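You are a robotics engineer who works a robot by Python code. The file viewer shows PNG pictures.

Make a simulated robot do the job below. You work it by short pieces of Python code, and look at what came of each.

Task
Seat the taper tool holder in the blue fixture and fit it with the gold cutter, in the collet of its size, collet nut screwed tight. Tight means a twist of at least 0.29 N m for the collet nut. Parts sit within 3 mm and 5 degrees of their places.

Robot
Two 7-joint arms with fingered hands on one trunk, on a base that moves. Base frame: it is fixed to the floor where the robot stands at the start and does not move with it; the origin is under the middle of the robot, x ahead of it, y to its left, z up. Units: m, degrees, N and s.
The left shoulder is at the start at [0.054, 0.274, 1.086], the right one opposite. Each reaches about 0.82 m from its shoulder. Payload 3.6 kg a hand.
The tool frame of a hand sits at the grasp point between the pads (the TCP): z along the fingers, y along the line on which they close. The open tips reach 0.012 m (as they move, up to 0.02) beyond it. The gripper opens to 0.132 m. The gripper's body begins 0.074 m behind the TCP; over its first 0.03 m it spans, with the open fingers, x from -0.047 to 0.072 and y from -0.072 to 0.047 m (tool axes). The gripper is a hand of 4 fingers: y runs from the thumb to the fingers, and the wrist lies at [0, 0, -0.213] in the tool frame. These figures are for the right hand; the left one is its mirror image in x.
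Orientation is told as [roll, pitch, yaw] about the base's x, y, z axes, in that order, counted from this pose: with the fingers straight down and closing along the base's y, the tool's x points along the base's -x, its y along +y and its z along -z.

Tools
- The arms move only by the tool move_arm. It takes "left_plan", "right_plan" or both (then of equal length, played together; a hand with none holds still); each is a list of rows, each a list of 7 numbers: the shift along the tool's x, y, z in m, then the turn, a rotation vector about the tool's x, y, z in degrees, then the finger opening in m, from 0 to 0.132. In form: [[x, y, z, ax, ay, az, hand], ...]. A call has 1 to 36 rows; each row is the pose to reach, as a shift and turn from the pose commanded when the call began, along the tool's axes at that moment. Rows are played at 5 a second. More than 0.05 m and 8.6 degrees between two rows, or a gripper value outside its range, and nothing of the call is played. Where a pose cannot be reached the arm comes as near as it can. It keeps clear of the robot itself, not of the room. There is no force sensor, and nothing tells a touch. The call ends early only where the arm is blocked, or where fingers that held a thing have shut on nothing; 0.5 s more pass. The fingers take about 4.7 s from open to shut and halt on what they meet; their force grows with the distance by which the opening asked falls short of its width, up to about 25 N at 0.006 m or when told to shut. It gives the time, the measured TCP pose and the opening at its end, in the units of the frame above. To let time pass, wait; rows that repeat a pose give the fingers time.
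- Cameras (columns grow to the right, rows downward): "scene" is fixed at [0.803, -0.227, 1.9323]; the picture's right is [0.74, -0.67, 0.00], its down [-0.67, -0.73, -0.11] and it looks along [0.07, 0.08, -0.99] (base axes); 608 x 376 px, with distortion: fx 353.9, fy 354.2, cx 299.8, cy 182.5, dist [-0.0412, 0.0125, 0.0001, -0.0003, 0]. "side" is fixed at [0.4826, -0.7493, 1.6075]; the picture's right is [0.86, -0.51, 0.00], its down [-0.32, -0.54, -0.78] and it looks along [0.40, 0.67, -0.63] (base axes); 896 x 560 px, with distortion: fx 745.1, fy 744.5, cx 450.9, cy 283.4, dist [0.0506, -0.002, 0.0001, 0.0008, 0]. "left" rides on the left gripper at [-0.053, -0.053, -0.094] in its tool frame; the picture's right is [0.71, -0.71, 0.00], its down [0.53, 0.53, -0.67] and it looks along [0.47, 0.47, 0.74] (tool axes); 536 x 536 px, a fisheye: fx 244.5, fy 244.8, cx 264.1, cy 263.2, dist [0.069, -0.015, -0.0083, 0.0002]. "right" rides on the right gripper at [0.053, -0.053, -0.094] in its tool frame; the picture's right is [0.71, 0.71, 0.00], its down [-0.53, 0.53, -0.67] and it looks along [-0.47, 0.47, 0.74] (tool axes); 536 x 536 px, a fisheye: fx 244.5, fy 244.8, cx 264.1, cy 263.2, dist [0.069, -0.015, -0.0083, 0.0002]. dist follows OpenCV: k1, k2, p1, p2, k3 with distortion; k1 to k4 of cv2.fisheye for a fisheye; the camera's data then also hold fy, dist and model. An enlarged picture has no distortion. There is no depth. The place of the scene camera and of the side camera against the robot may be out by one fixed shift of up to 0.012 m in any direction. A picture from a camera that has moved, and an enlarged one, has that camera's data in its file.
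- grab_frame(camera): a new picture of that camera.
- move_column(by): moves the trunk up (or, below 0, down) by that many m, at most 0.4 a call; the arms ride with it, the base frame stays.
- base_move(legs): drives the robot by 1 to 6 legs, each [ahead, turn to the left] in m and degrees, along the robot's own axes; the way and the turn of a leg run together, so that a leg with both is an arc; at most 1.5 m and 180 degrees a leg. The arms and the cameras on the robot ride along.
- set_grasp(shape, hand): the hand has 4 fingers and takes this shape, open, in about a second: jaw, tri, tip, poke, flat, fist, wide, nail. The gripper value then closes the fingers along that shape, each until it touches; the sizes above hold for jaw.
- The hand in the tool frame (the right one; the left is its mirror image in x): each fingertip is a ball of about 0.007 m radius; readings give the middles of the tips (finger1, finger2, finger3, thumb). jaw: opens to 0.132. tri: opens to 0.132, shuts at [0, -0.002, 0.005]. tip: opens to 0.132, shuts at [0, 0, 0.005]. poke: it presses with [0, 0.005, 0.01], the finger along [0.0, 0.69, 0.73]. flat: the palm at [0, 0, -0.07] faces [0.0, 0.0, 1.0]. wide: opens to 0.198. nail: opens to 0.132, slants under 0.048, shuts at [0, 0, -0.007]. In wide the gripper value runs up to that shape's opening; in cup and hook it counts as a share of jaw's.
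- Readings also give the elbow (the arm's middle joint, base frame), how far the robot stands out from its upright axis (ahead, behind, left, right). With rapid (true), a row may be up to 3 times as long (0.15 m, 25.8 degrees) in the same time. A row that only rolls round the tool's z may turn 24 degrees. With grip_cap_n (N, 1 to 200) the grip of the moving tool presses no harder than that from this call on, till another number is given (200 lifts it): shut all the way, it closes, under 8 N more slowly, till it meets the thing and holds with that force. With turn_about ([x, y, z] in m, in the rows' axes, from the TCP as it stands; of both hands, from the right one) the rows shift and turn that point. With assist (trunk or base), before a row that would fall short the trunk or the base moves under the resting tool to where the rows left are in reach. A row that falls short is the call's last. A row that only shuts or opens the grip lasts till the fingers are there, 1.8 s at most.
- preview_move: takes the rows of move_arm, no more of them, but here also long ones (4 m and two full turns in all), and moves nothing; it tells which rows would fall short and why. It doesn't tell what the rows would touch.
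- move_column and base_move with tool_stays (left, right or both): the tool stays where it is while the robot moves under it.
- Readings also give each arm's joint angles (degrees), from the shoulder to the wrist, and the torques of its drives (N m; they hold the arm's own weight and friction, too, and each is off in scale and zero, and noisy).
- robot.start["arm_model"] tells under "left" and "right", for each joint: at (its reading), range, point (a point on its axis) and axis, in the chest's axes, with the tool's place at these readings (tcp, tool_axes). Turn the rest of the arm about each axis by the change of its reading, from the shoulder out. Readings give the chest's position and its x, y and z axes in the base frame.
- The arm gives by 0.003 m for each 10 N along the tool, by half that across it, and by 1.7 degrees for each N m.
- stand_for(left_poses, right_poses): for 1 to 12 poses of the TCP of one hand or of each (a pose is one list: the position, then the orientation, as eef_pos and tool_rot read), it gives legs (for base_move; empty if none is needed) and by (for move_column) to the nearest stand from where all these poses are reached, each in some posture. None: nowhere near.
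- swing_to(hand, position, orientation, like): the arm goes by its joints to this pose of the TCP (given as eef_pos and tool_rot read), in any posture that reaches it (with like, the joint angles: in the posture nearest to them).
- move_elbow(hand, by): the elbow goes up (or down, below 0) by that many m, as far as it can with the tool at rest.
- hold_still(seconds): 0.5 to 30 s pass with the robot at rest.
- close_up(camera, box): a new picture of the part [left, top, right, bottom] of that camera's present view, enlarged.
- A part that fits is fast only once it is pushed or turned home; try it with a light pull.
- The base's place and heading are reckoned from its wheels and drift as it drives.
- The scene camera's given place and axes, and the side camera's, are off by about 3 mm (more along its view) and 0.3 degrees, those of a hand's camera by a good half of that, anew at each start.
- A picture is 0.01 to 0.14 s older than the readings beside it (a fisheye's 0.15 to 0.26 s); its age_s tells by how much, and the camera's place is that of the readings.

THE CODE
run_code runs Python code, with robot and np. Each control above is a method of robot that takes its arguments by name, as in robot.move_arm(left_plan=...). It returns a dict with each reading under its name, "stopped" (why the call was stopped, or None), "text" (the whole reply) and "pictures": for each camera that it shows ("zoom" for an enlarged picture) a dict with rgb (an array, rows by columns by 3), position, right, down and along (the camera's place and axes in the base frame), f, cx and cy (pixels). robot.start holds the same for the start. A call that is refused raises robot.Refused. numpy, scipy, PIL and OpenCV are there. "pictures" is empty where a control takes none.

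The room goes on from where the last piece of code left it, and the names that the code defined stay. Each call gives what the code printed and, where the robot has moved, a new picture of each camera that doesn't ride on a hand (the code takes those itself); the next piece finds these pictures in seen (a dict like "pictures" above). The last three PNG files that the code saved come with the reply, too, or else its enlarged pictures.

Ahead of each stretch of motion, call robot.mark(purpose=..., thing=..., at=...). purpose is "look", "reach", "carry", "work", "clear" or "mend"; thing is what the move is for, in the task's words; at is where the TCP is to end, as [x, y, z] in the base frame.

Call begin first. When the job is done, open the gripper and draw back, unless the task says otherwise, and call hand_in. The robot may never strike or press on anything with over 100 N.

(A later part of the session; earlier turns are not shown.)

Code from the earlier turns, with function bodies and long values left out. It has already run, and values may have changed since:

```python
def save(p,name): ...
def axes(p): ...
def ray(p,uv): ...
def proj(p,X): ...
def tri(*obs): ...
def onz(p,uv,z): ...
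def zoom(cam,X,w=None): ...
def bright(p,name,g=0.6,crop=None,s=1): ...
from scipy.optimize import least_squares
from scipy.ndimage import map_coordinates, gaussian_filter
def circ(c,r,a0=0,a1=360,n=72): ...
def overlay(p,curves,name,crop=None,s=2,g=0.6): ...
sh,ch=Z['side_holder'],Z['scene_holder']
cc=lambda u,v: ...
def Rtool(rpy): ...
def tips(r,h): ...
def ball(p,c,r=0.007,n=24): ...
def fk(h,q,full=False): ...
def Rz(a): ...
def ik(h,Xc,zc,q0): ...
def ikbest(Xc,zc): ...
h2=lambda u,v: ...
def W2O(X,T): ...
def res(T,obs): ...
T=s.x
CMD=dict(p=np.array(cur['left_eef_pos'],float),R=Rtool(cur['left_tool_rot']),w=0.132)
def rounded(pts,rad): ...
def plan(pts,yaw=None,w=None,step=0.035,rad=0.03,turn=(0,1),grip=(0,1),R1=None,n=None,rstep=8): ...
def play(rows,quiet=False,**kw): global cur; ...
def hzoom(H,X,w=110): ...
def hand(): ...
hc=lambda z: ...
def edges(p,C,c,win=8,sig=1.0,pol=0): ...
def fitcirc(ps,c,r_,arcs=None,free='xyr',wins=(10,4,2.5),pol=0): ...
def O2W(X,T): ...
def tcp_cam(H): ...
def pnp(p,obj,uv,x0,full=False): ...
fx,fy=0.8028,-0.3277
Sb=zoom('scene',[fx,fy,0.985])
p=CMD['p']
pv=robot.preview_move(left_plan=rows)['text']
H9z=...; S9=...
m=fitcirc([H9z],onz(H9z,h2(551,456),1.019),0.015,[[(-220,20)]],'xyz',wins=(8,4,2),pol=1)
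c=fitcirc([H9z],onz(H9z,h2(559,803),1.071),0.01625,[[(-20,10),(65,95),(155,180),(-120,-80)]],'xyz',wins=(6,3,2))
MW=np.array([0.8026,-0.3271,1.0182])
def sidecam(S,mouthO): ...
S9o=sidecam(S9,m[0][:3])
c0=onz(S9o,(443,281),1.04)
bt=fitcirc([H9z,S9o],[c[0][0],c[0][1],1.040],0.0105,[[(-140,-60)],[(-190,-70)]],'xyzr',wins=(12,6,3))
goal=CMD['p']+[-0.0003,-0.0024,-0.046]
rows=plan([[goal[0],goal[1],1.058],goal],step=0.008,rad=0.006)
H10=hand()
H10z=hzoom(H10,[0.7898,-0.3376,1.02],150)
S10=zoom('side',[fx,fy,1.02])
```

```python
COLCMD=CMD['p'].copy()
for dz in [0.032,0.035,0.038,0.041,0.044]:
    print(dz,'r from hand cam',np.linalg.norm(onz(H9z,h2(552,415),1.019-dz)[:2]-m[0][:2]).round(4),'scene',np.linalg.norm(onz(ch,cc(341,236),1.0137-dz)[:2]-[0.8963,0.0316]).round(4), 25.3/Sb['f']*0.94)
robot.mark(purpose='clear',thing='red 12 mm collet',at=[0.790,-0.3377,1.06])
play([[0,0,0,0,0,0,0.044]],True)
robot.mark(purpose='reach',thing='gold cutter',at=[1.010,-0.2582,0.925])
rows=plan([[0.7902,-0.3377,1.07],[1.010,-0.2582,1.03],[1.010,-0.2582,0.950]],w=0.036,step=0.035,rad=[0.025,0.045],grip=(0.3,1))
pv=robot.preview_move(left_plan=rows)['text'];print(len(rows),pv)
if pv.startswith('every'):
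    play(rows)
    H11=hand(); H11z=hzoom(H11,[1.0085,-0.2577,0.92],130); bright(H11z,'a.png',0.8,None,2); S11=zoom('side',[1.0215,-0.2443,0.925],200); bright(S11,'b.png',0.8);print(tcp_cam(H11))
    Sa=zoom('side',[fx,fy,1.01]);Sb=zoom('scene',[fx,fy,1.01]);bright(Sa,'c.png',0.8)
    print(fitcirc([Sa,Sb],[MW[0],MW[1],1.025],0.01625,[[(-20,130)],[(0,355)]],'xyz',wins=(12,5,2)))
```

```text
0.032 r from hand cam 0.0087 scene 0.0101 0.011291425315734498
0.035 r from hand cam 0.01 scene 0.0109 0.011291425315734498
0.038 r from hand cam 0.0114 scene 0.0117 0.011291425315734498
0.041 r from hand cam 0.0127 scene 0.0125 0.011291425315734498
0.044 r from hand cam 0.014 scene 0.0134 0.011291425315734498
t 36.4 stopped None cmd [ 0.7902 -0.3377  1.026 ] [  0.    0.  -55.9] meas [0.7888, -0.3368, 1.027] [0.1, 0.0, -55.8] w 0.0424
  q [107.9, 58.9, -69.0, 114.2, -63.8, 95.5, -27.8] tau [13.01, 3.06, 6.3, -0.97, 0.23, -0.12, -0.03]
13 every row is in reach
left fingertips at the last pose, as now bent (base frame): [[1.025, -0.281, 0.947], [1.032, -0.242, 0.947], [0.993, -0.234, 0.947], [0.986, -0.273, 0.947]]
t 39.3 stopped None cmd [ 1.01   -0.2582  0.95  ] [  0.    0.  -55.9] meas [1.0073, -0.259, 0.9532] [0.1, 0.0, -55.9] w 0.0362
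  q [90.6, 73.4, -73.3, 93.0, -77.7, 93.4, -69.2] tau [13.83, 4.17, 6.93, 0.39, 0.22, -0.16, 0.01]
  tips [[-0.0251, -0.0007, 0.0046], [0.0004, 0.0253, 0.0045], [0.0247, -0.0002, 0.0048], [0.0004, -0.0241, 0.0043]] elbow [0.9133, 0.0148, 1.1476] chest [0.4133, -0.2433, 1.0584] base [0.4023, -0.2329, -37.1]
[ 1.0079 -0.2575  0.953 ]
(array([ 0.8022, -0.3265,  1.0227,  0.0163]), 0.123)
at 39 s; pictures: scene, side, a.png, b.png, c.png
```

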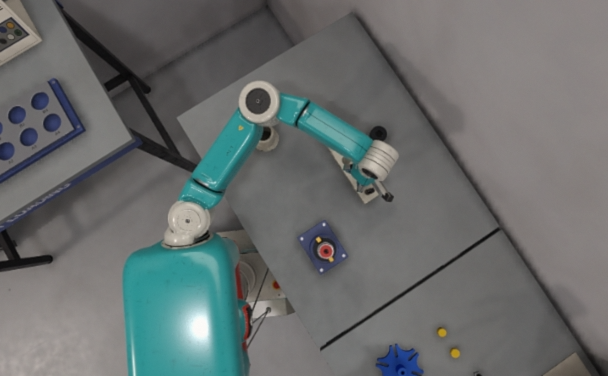

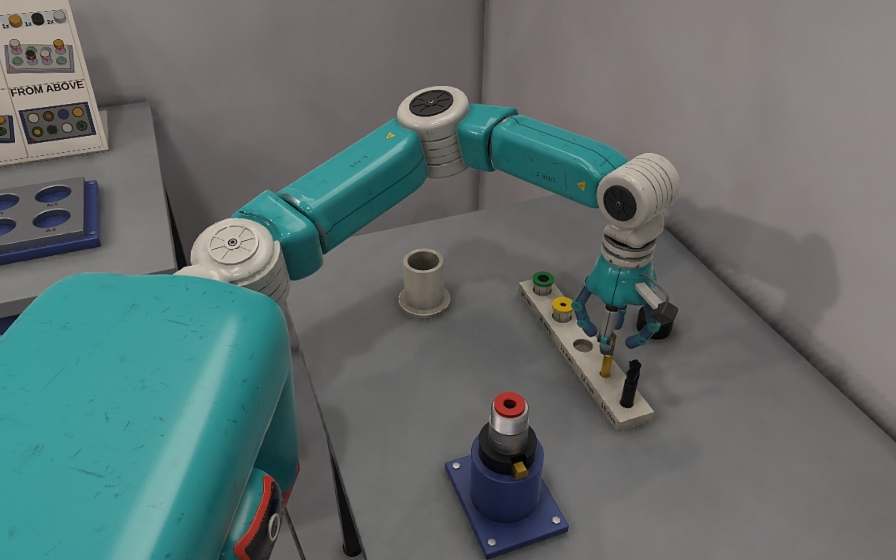

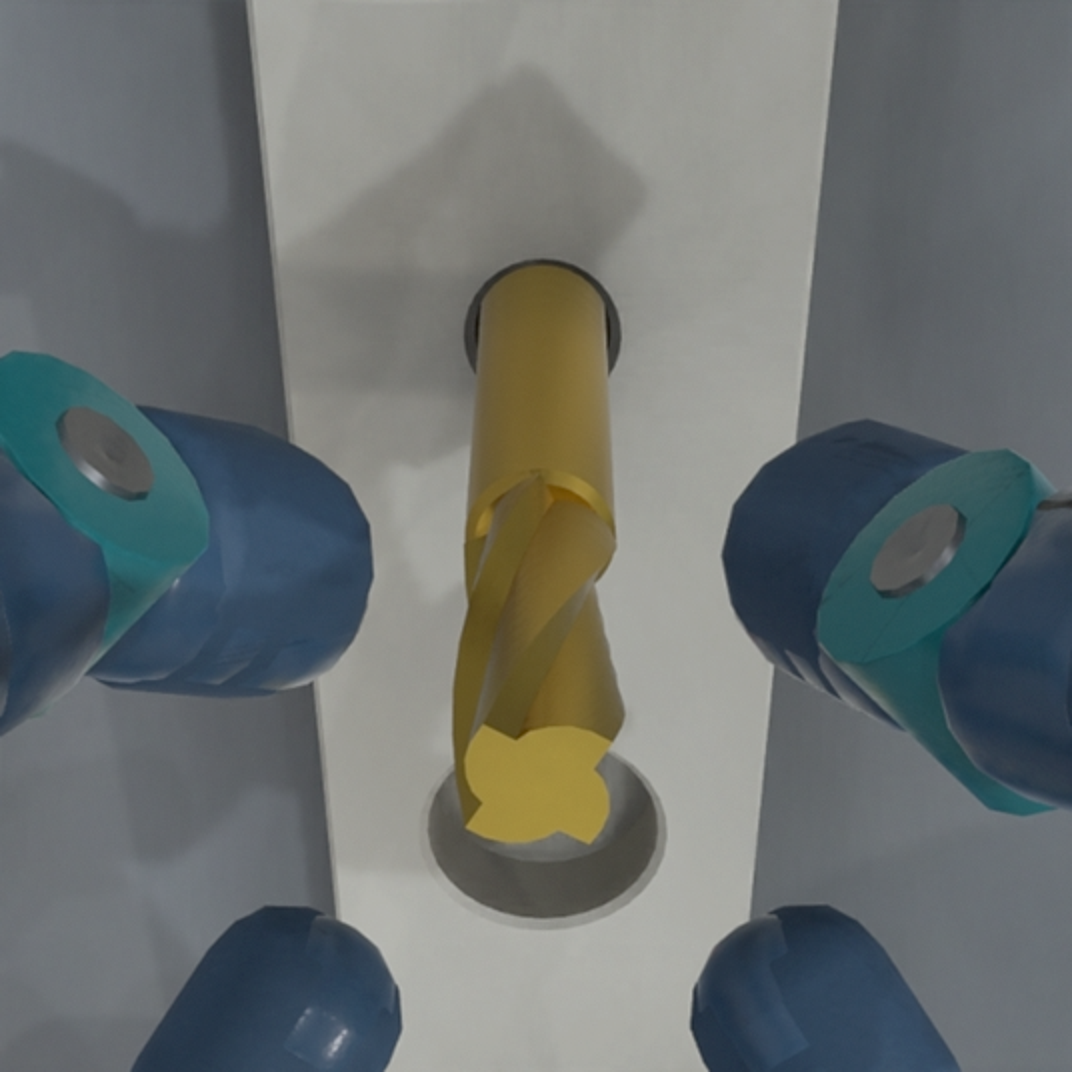

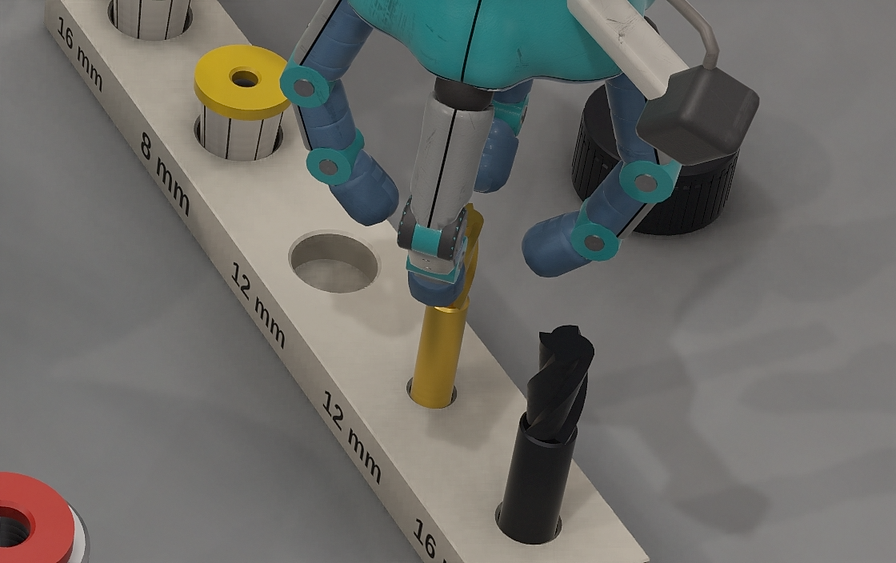

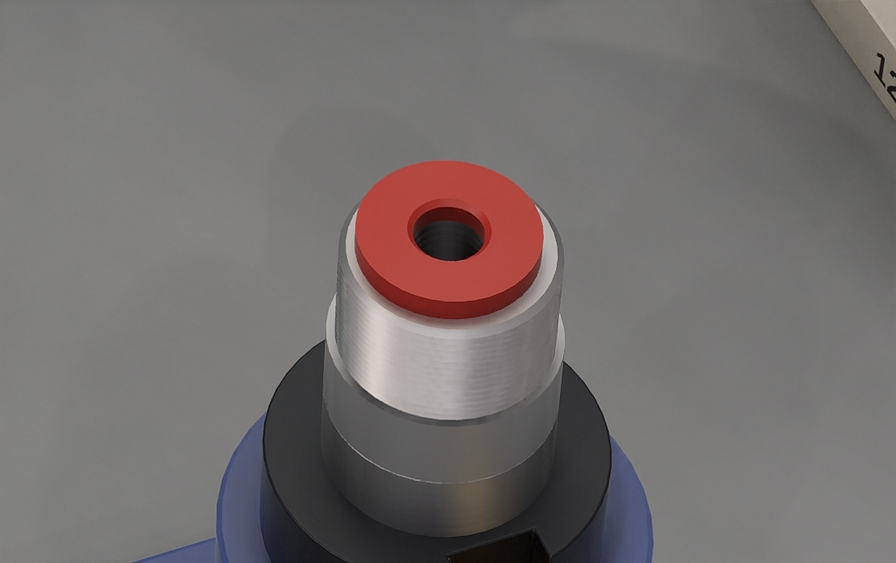

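```python
tp=onz(H11z,h2(538.5,784),0.9517);bt=onz(H11z,h2(543,338),0.8798);ch_=onz(H11z,h2(545,832),0.8798);print(tp,bt,ch_)
gp=(tp+bt)/2;gp[2]=0.9188
d=gp-tcp_cam(H11);print(d)
assert np.abs(d[:2]).max()<0.003
goal=CMD['p']+d
rows=plan([goal],w=0.024,step=0.011)
rows+=[rows[-1][:6]+[0.0]]*2
play(rows,grip_cap_n=12)
H12=hand(); H12z=hzoom(H12,gp,170); bright(H12z,'a.png',0.8,None,2); S12=zoom('side',[1.0215,-0.2443,0.915]); bright(S12,'b.png',0.8);print(tcp_cam(H12))
```

```text
[ 1.0078 -0.2608  0.9517] [ 1.008  -0.2593  0.8798] [ 1.0191 -0.2018  0.8798]
[ 0.     -0.0025 -0.0342]
t 42.3 stopped None cmd [ 1.01   -0.2607  0.9158] [  0.    0.  -55.9] meas [1.0087, -0.2608, 0.9179] [0.2, 0.3, -55.8] w 0.0092
  q [87.2, 72.5, -74.2, 93.8, -80.0, 89.6, -68.7] tau [14.24, 4.19, 7.45, 0.3, 0.25, -0.19, -0.01]
  tips [[-0.0101, -0.0003, 0.005], [0.0, 0.0086, 0.0048], [0.0091, 0.0007, 0.0043], [0.0002, -0.0112, 0.0051]] elbow [0.9173, 0.0123, 1.1289] chest [0.4133, -0.2433, 1.0584] base [0.4023, -0.2329, -37.1]
[ 1.0085 -0.2603  0.9185]
at 42 s; pictures: scene, side, a.png, b.png
```

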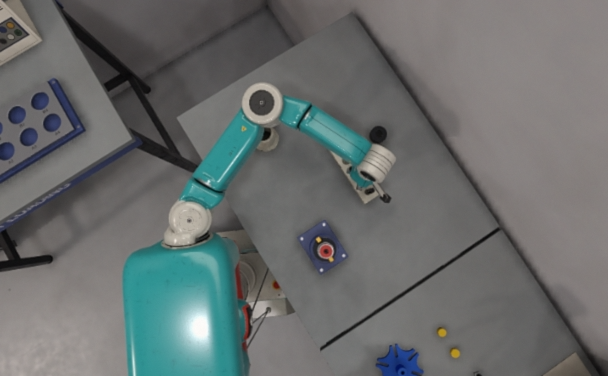

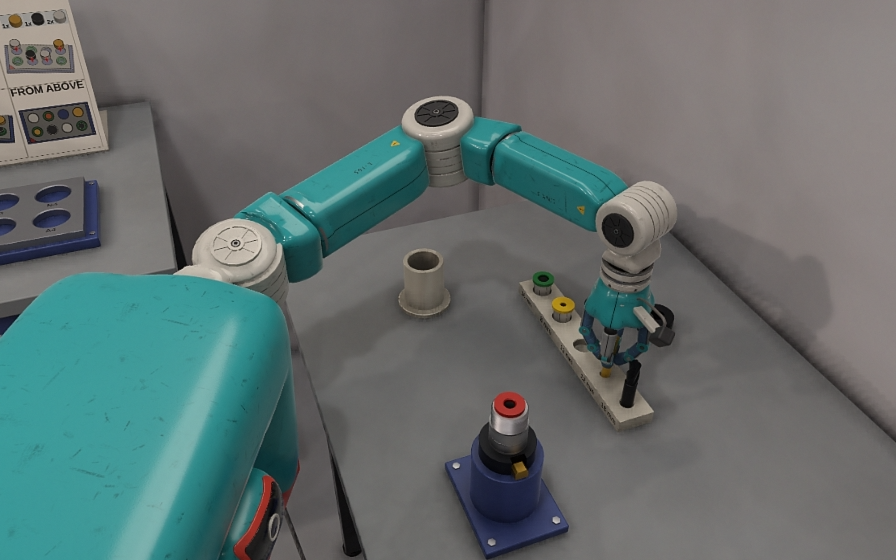

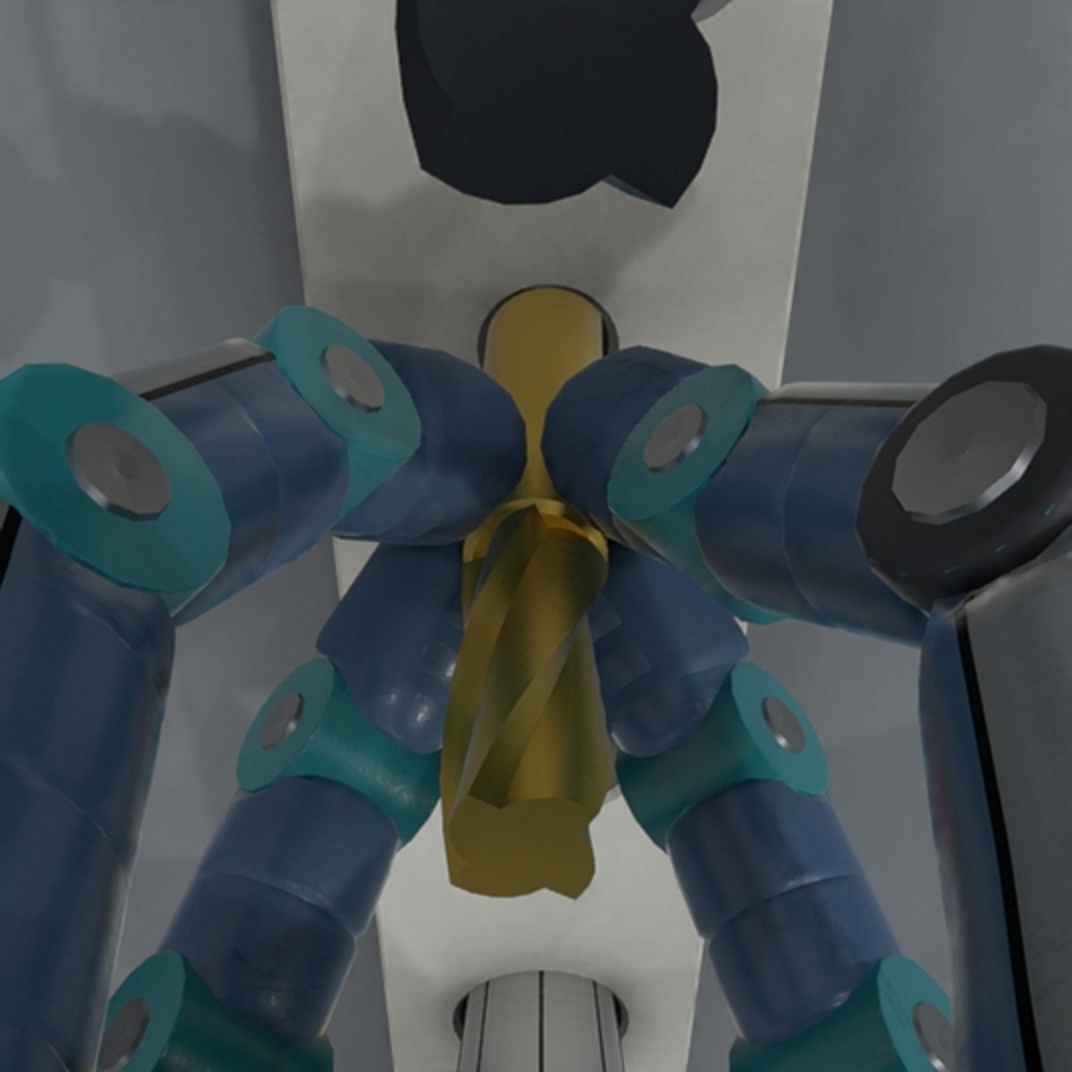

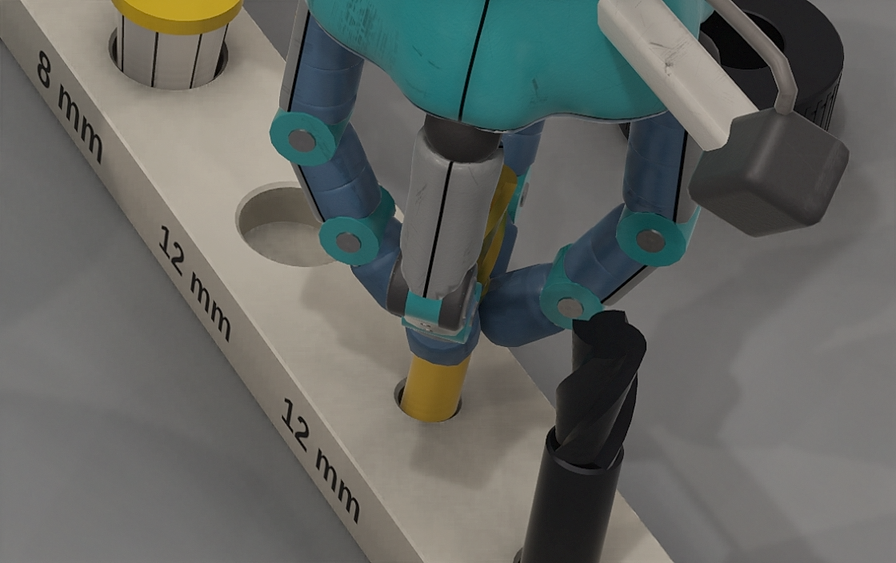

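```python
robot.mark(purpose='carry',thing='gold cutter',at=[0.790,-0.337,1.035])
p=CMD['p']
rows=plan([[p[0],p[1],1.06],[0.7900,-0.3363,1.122],[0.7900,-0.3363,1.083]],step=0.024,rad=[0.07,0.03])
pv=robot.preview_move(left_plan=rows)['text'];print(len(rows),pv)
if pv.startswith('every'):
    play(rows)
    H13=hand(); H13z=hzoom(H13,[0.790,-0.337,1.03],90); bright(H13z,'a.png',0.8,None,2); S13=zoom('side',[fx,fy,1.05]); bright(S13,'b.png',0.8,(250,0,650,563),2);print(tcp_cam(H13))
    H13y=hzoom(H13,[0.790,-0.337,1.065],190); bright(H13y,'c.png',0.8,None,2)
```

```text
22 every row is in reach
left fingertips at the last pose, as now bent (base frame): [[0.794, -0.344, 1.08], [0.796, -0.331, 1.08], [0.783, -0.327, 1.08], [0.78, -0.342, 1.08]]
t 47.2 stopped None cmd [ 0.79   -0.3363  1.083 ] [  0.    0.  -55.9] meas [0.7877, -0.3354, 1.0854] [0.2, 0.2, -55.8] w 0.0094
  q [116.6, 59.9, -71.1, 108.0, -56.9, 99.0, -31.4] tau [12.77, 2.9, 6.24, -1.45, 0.27, -0.07, -0.03]
  tips [[-0.0093, -0.0002, 0.0043], [0.0, 0.0086, 0.0048], [0.0091, 0.0007, 0.0043], [0.0002, -0.0112, 0.0051]] elbow [0.8814, -0.0689, 1.239] chest [0.4132, -0.2433, 1.0582] base [0.4023, -0.2329, -37.1]
[ 0.7897 -0.3352  1.0837]
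at 47 s; pictures: scene, side, a.png, b.png, c.png
```

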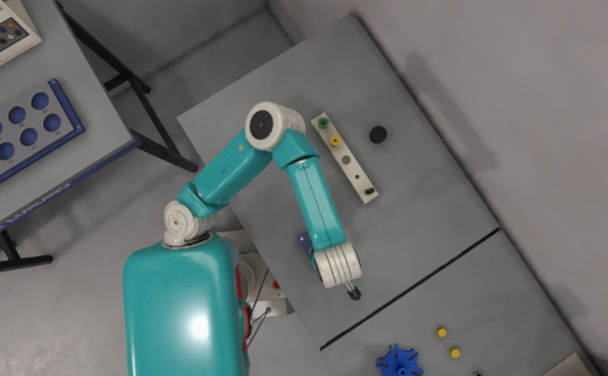

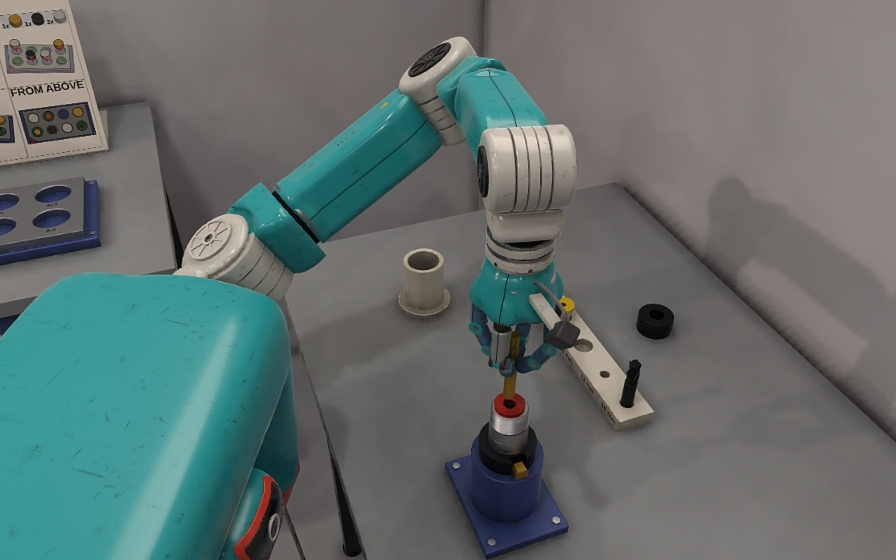

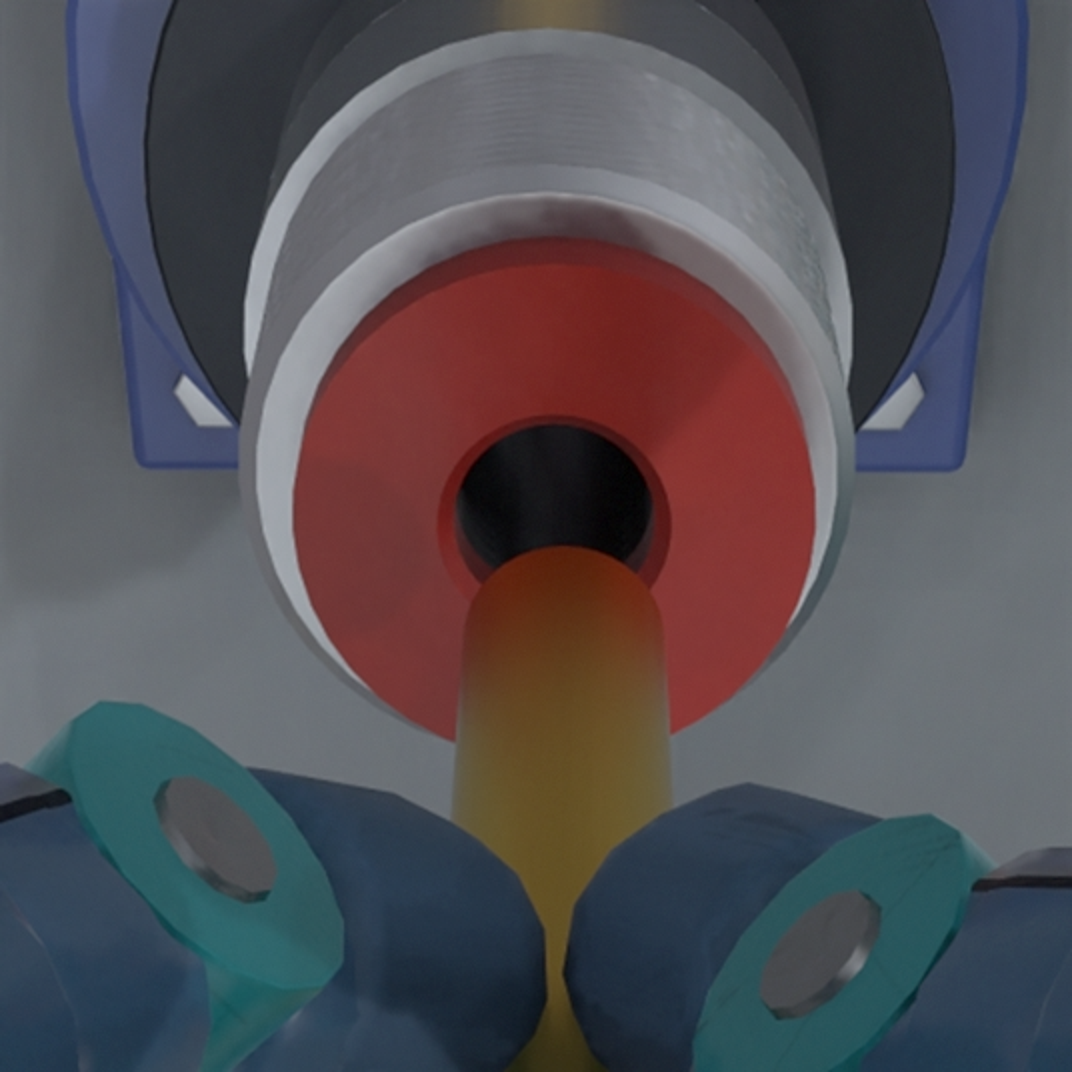

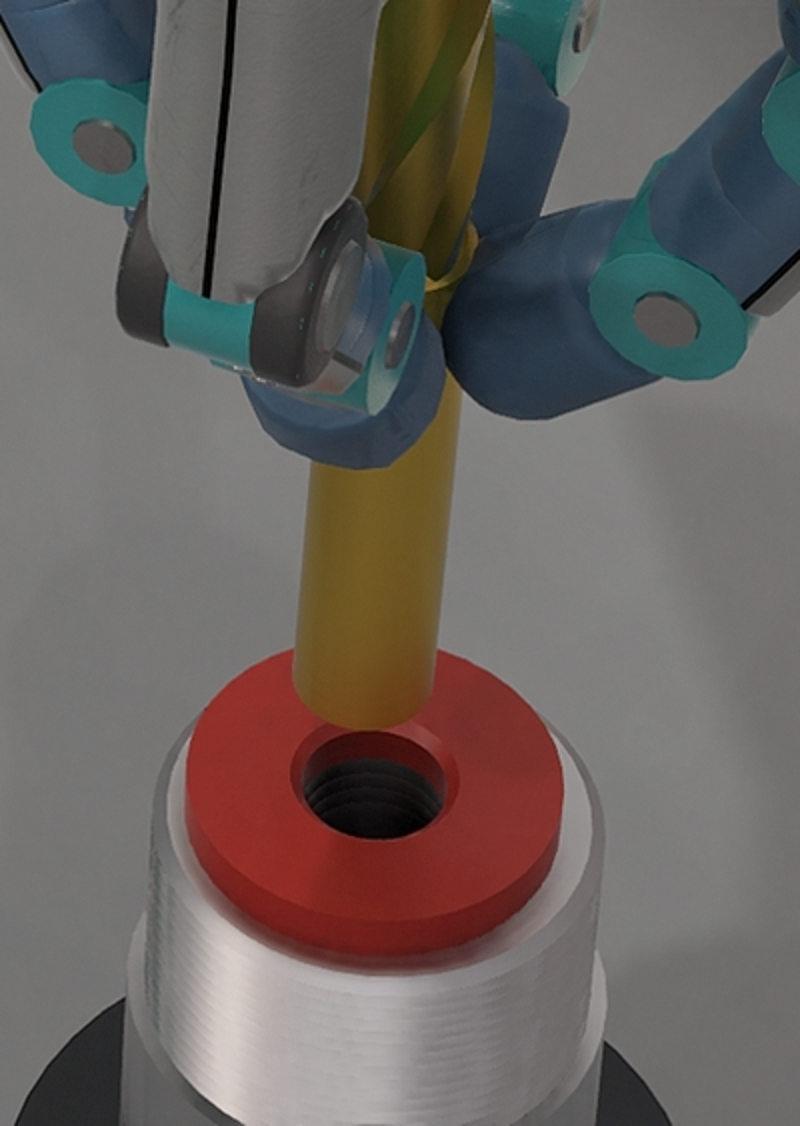

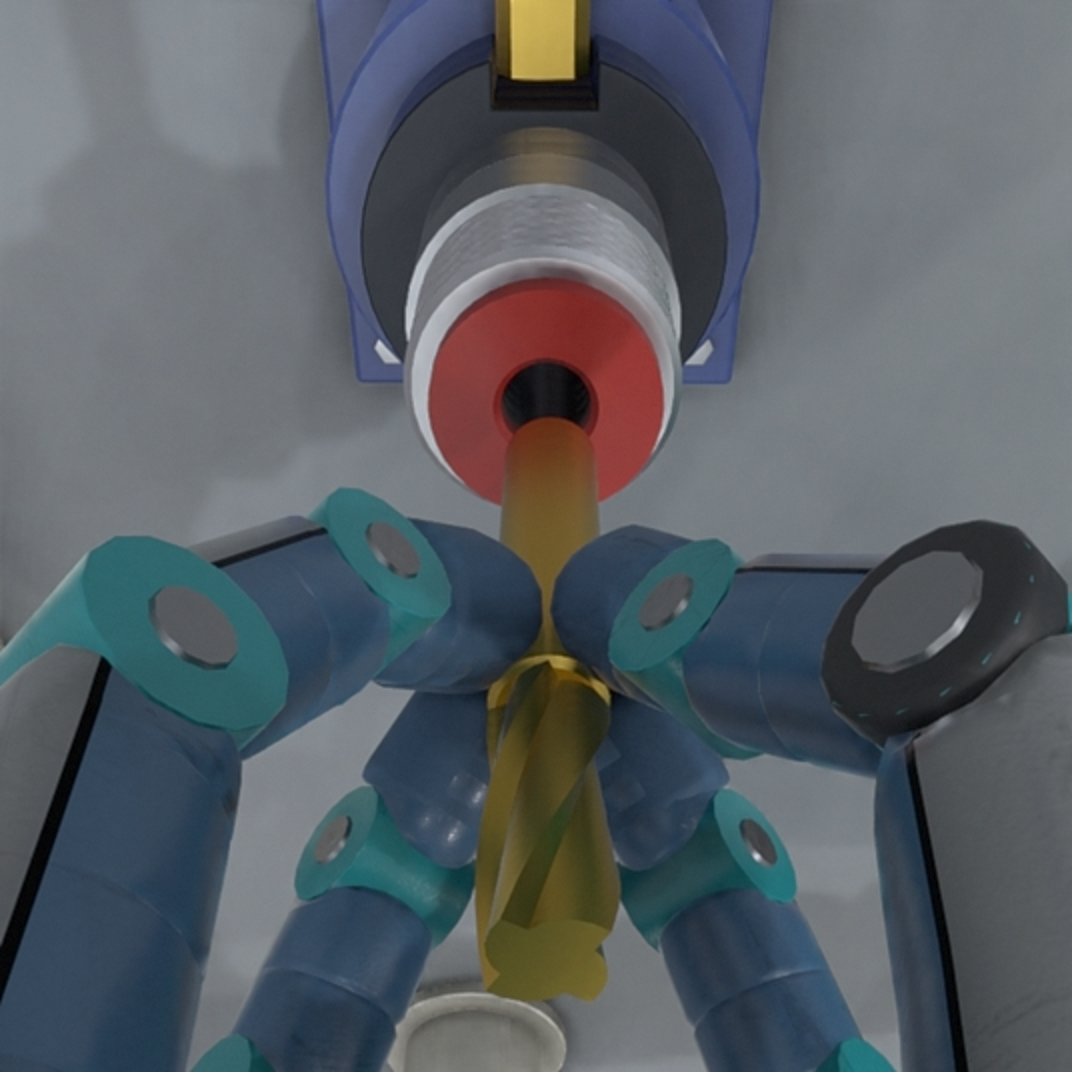

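```python
cO=fitcirc([H13z],onz(H13z,h2(554,520),1.0235),0.01625,[[(-25,35),(125,185)]],'xyz',wins=(8,4,2));print('cap O',cO)
cO2=fitcirc([H13z],cO[0][:3],0.0073,[[(-205,5)]],'xyr',wins=(3,2));print('chamfer O',cO2)
cW=fitcirc([S13],[0.8022,-0.3265,1.0227],0.01625,[[(-25,20),(95,135)]],'xy',wins=(6,3,2));print('cap W',cW)
def sidecam2(S,pW,pO):
    q=dict(S);R=Rz(T[3]);q['position']=R@(S['position']-pW)+pO
    for k in ['right','down','along']: q[k]=R@S[k]
    return q
S13o=sidecam2(S13,cW[0][:3],cO[0][:3])
def hedge(p,u,v,win=5):
    im=gaussian_filter((np.asarray(p['rgb'])/255.)**0.6,(1,0.7,0));s=np.arange(u-win,u+win,.1)
    val=np.stack([map_coordinates(im[...,k],[np.full_like(s,v),s],order=3) for k in range(3)],1)
    return (s[np.argmax(np.linalg.norm(np.gradient(val,axis=0),axis=1))],v)
E=[]
for v in range(650,800,15):
    f_=(v-650)/150
    E+=[(H13z,hedge(H13z,*h2(464-10*f_,v))),(H13z,hedge(H13z,*h2(664+8*f_,v)))]
for v in range(480,670,15):
    f_=(v-480)/180
    for u in (308-14*f_,455-19*f_):
        a,b=h2(u,v);E.append((S13o,hedge(S13o,a+250,b)))
RS=[ray(p,u) for p,u in E]
zt=tcp_cam(H13)[2]+0.0517-0.0185
topr=ray(H13y,h2(546,959))
def f(x):
    a=np.array([x[0],x[1],1.034]);d=np.array([x[2],x[3],1]);d=d/np.linalg.norm(d)
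    out=[abs(np.dot(o-a,np.cross(d,e)))/np.linalg.norm(np.cross(d,e))-x[4] for o,e in RS]
    out+=list(0.5*np.cross(a+d*(zt-1.034)-topr[0],topr[1]))
    return 1000*np.array(out)
s=least_squares(f,[0.789,-0.336,0,0,0.006],x_scale=[1e-3,1e-3,.01,.01,1e-3],loss='soft_l1',f_scale=.1);print(s.x,s.fun.round(2),'top',onz(H13y,h2(546,959),zt))
ax=s.x
bt=fitcirc([H13z,S13o],[ax[0],ax[1],1.034],0.006,[[(-165,-35)],[(-190,-70)]],'xyz',wins=(12,6,3));print('bottom',bt)
overlay(S13o,[circ(bt[0][:3],bt[0][3],n=30),circ(cO[0][:3],0.01625),circ(cO[0][:3],0.0073,n=30)],'a.png',(320,250,560,500),4)
overlay(H13z,[circ(bt[0][:3],bt[0][3],n=30),circ(cO[0][:3],0.01625),circ(cO[0][:3],0.0073,n=30)],'b.png')
```

```text
cap O (array([ 0.7895, -0.336 ,  1.0217,  0.0163]), 0.028)
chamfer O (array([ 0.7895, -0.336 ,  1.0217,  0.0073]), 0.001)
cap W (array([ 0.8028, -0.3268,  1.0227,  0.0163]), 0.044)
[ 0.7893 -0.3337  0.0056 -0.0112  0.006 ] [ 0.03 -0.1   0.    0.02 -0.15  0.04  0.09  0.04  0.07  0.08  0.07  0.06
  0.02 -0.05 -0.03 -0.02 -0.03 -0.   -0.02 -0.02 -0.07  0.04 -0.05  0.03
 -0.02 -0.   -0.04 -0.02 -0.01  0.    0.    0.01 -0.04 -0.01 -0.01 -0.
  0.02  0.    0.   -0.03  0.03 -0.04 -0.   -0.07  0.15  0.03  0.14  0.04
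  0.08] top [ 0.7897 -0.3342  1.1169]
bottom (array([ 0.7893, -0.3338,  1.0321,  0.006 ]), 0.034)
at 47 s; pictures: a.png, b.png
```

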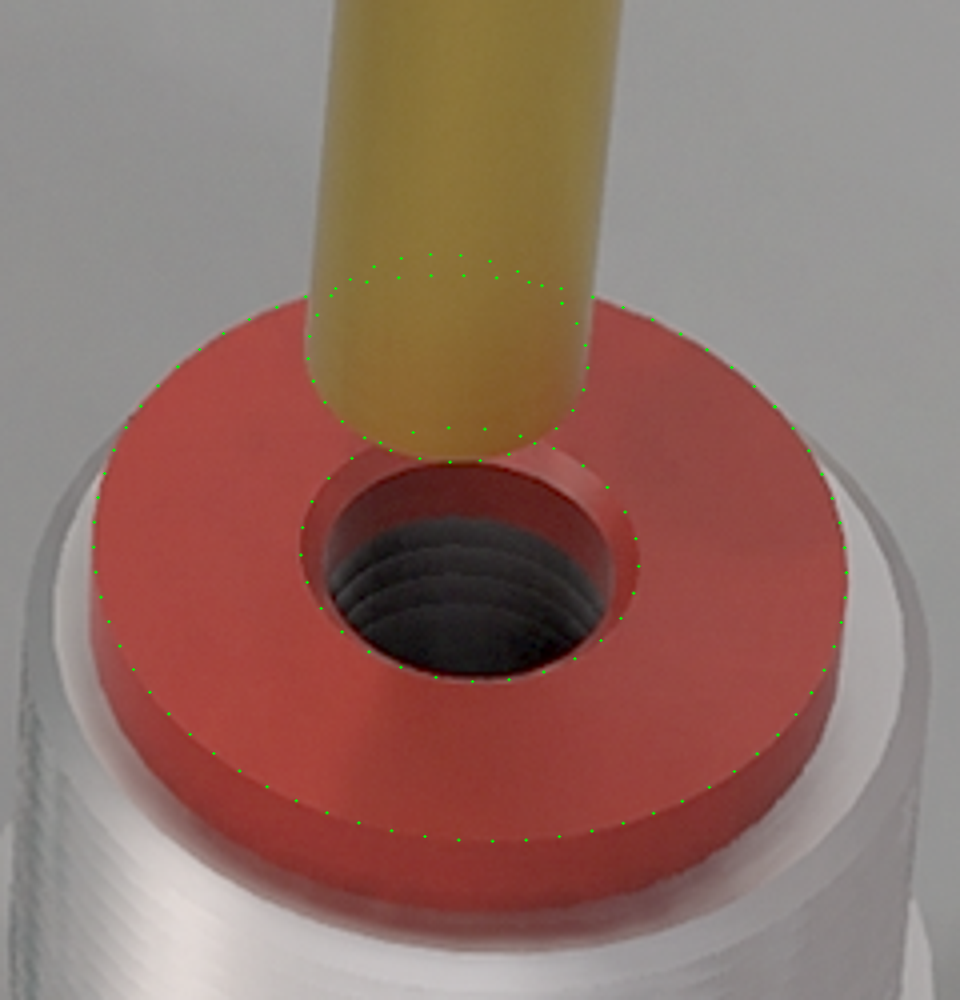

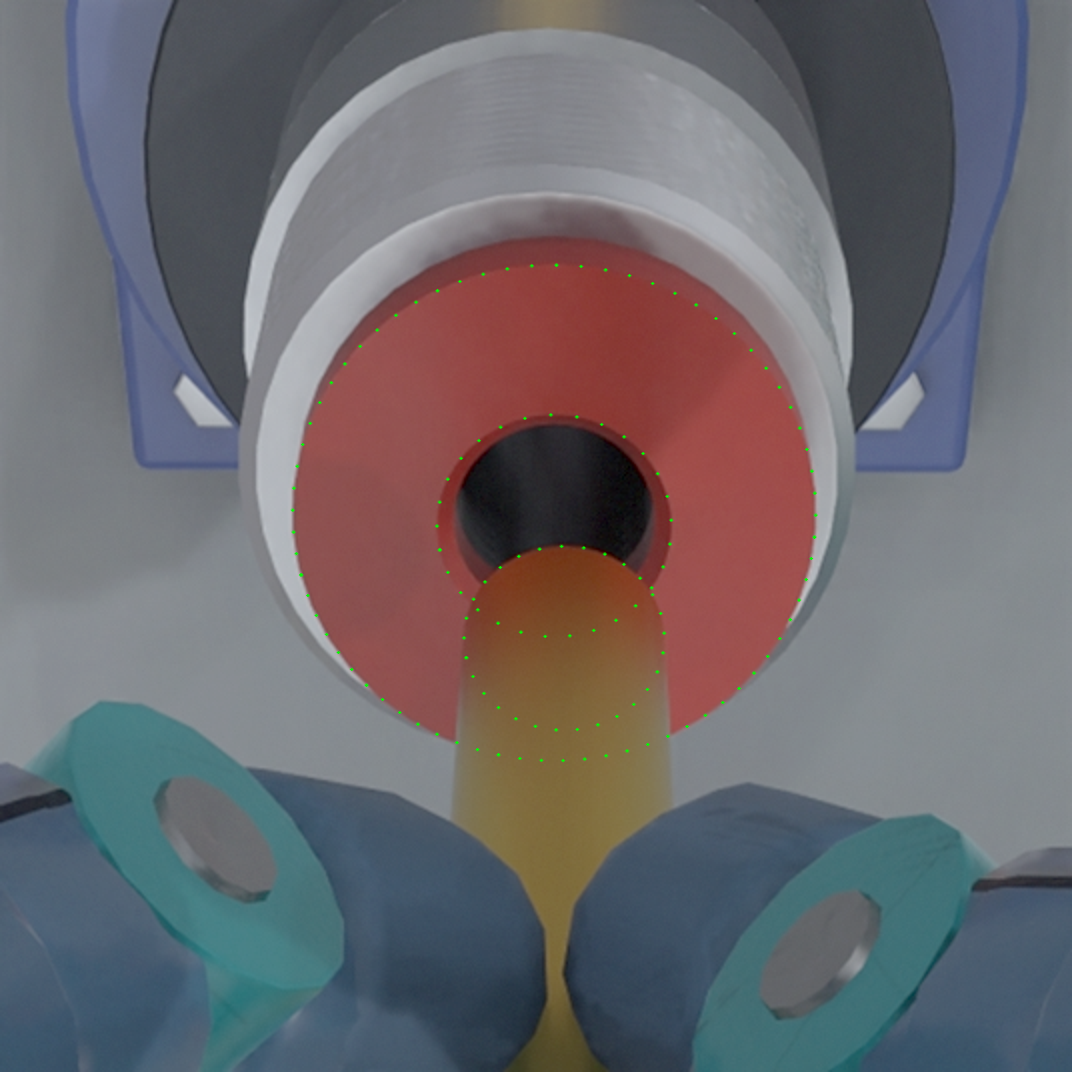

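```python
goal=CMD['p']+[0.0002,-0.0022,-0.015]
rows=plan([[goal[0],goal[1],CMD['p'][2]-0.004],goal],step=0.004,rad=0.002)
play(rows)
H14=hand(); H14z=hzoom(H14,[0.790,-0.337,1.05],190); bright(H14z,'a.png',0.8,None,2); S14=zoom('side',[fx,fy,1.05]); bright(S14,'b.png',0.8,(250,0,650,563),2);print(tcp_cam(H14))
```

```text
t 48.9 stopped None cmd [ 0.7902 -0.3385  1.068 ] [  0.    0.  -55.9] meas [0.788, -0.3379, 1.0699] [0.2, 0.2, -55.8] w 0.0094
  q [115.0, 59.7, -71.6, 109.6, -58.4, 97.2, -30.8] tau [12.65, 3.33, 6.4, -1.31, 0.23, -0.1, -0.02]
  tips [[-0.0093, -0.0002, 0.0043], [0.0, 0.0086, 0.0048], [0.0091, 0.0007, 0.0043], [0.0002, -0.0112, 0.0051]] elbow [0.8887, -0.0671, 1.2338] chest [0.4133, -0.2433, 1.0582] base [0.4023, -0.2329, -37.1]
[ 0.7878 -0.3377  1.0696]
at 49 s; pictures: scene, side, a.png, b.png
```

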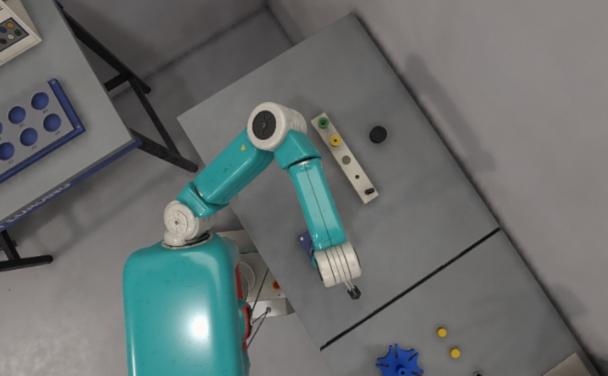

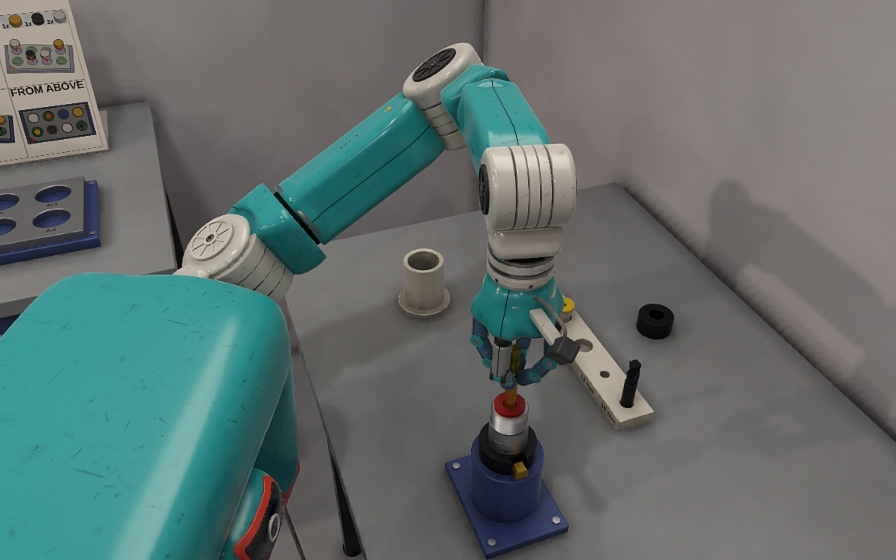

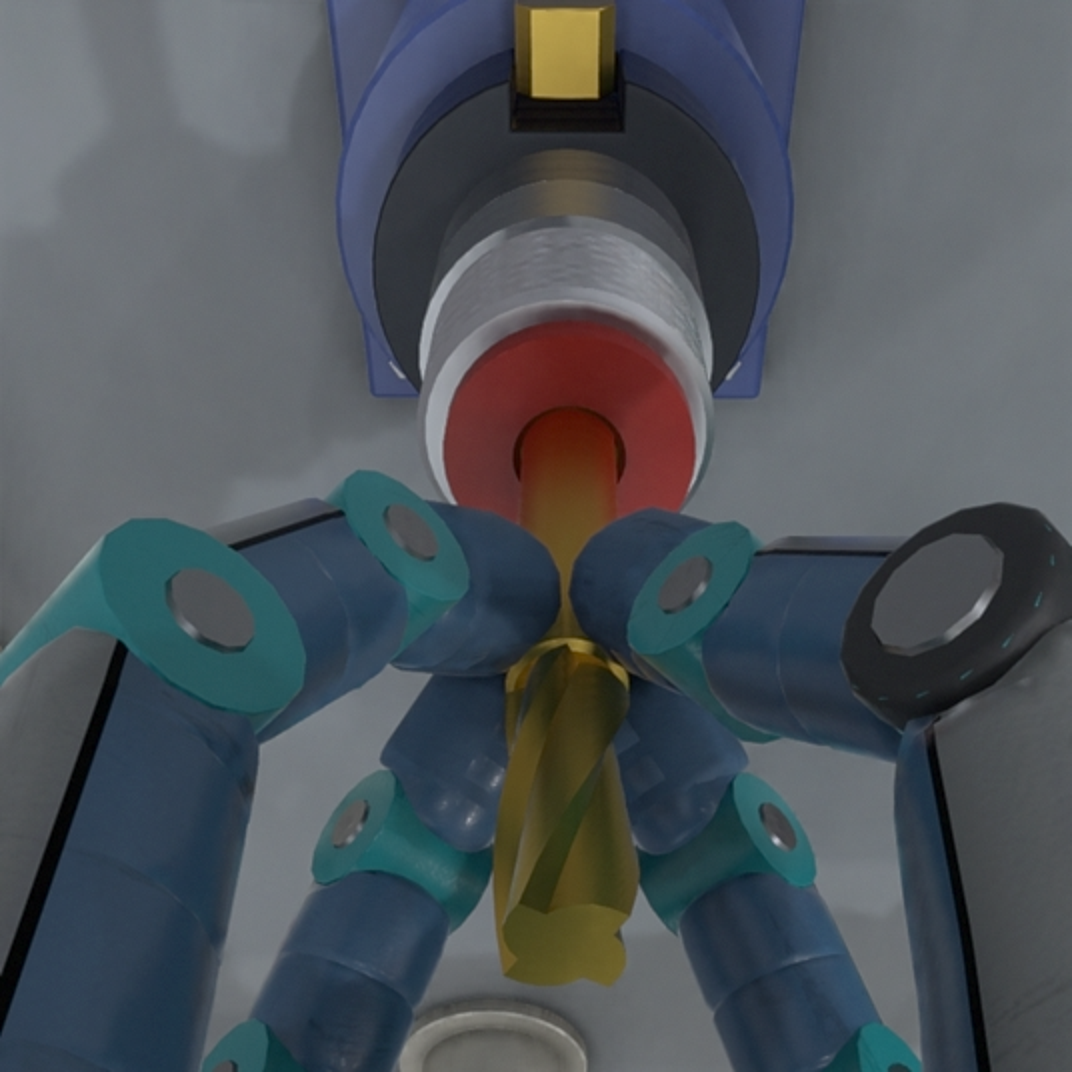

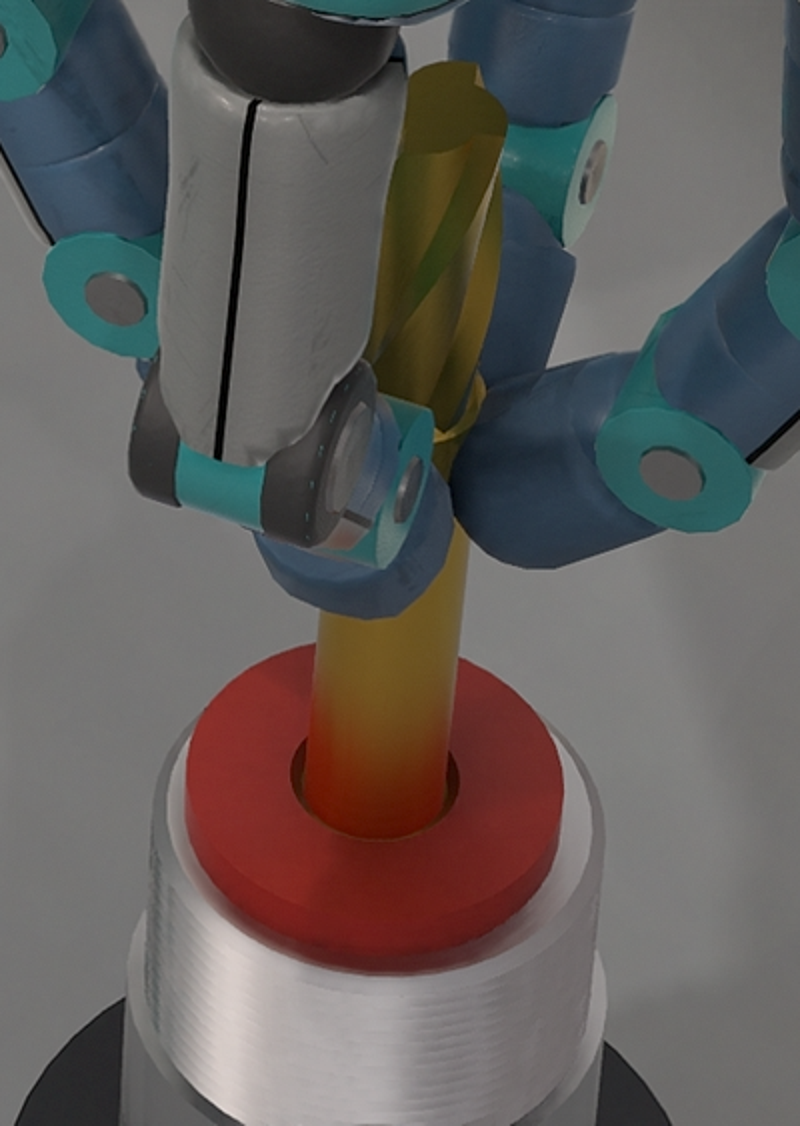

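```python
goal=CMD['p']+[-0.0002,0.0004,-0.0355]
rows=plan([goal],step=0.007)
play(rows)
H15=hand(); H15z=hzoom(H15,[0.790,-0.337,1.03],190); bright(H15z,'a.png',0.8,None,2); S15=zoom('side',[fx,fy,1.05]); bright(S15,'b.png',0.8,(250,0,650,563),2);print(tcp_cam(H15))
```

```text
t 50.8 stopped None cmd [ 0.79   -0.3381  1.0325] [  0.    0.  -55.9] meas [0.7898, -0.3371, 1.035] [0.2, 0.2, -55.8] w 0.0097
  q [111.5, 59.9, -72.8, 113.7, -61.8, 93.6, -29.3] tau [12.43, 2.85, 6.19, -0.99, 0.28, -0.07, -0.02]
  tips [[-0.0095, -0.0001, 0.0049], [0.0, 0.0086, 0.0048], [0.0087, -0.0003, 0.005], [0.0005, -0.0109, 0.0038]] elbow [0.8924, -0.0682, 1.2184] chest [0.4132, -0.2433, 1.0582] base [0.4023, -0.2329, -37.1]
[ 0.7893 -0.3359  1.0348]
at 51 s; pictures: scene, side, a.png, b.png
```

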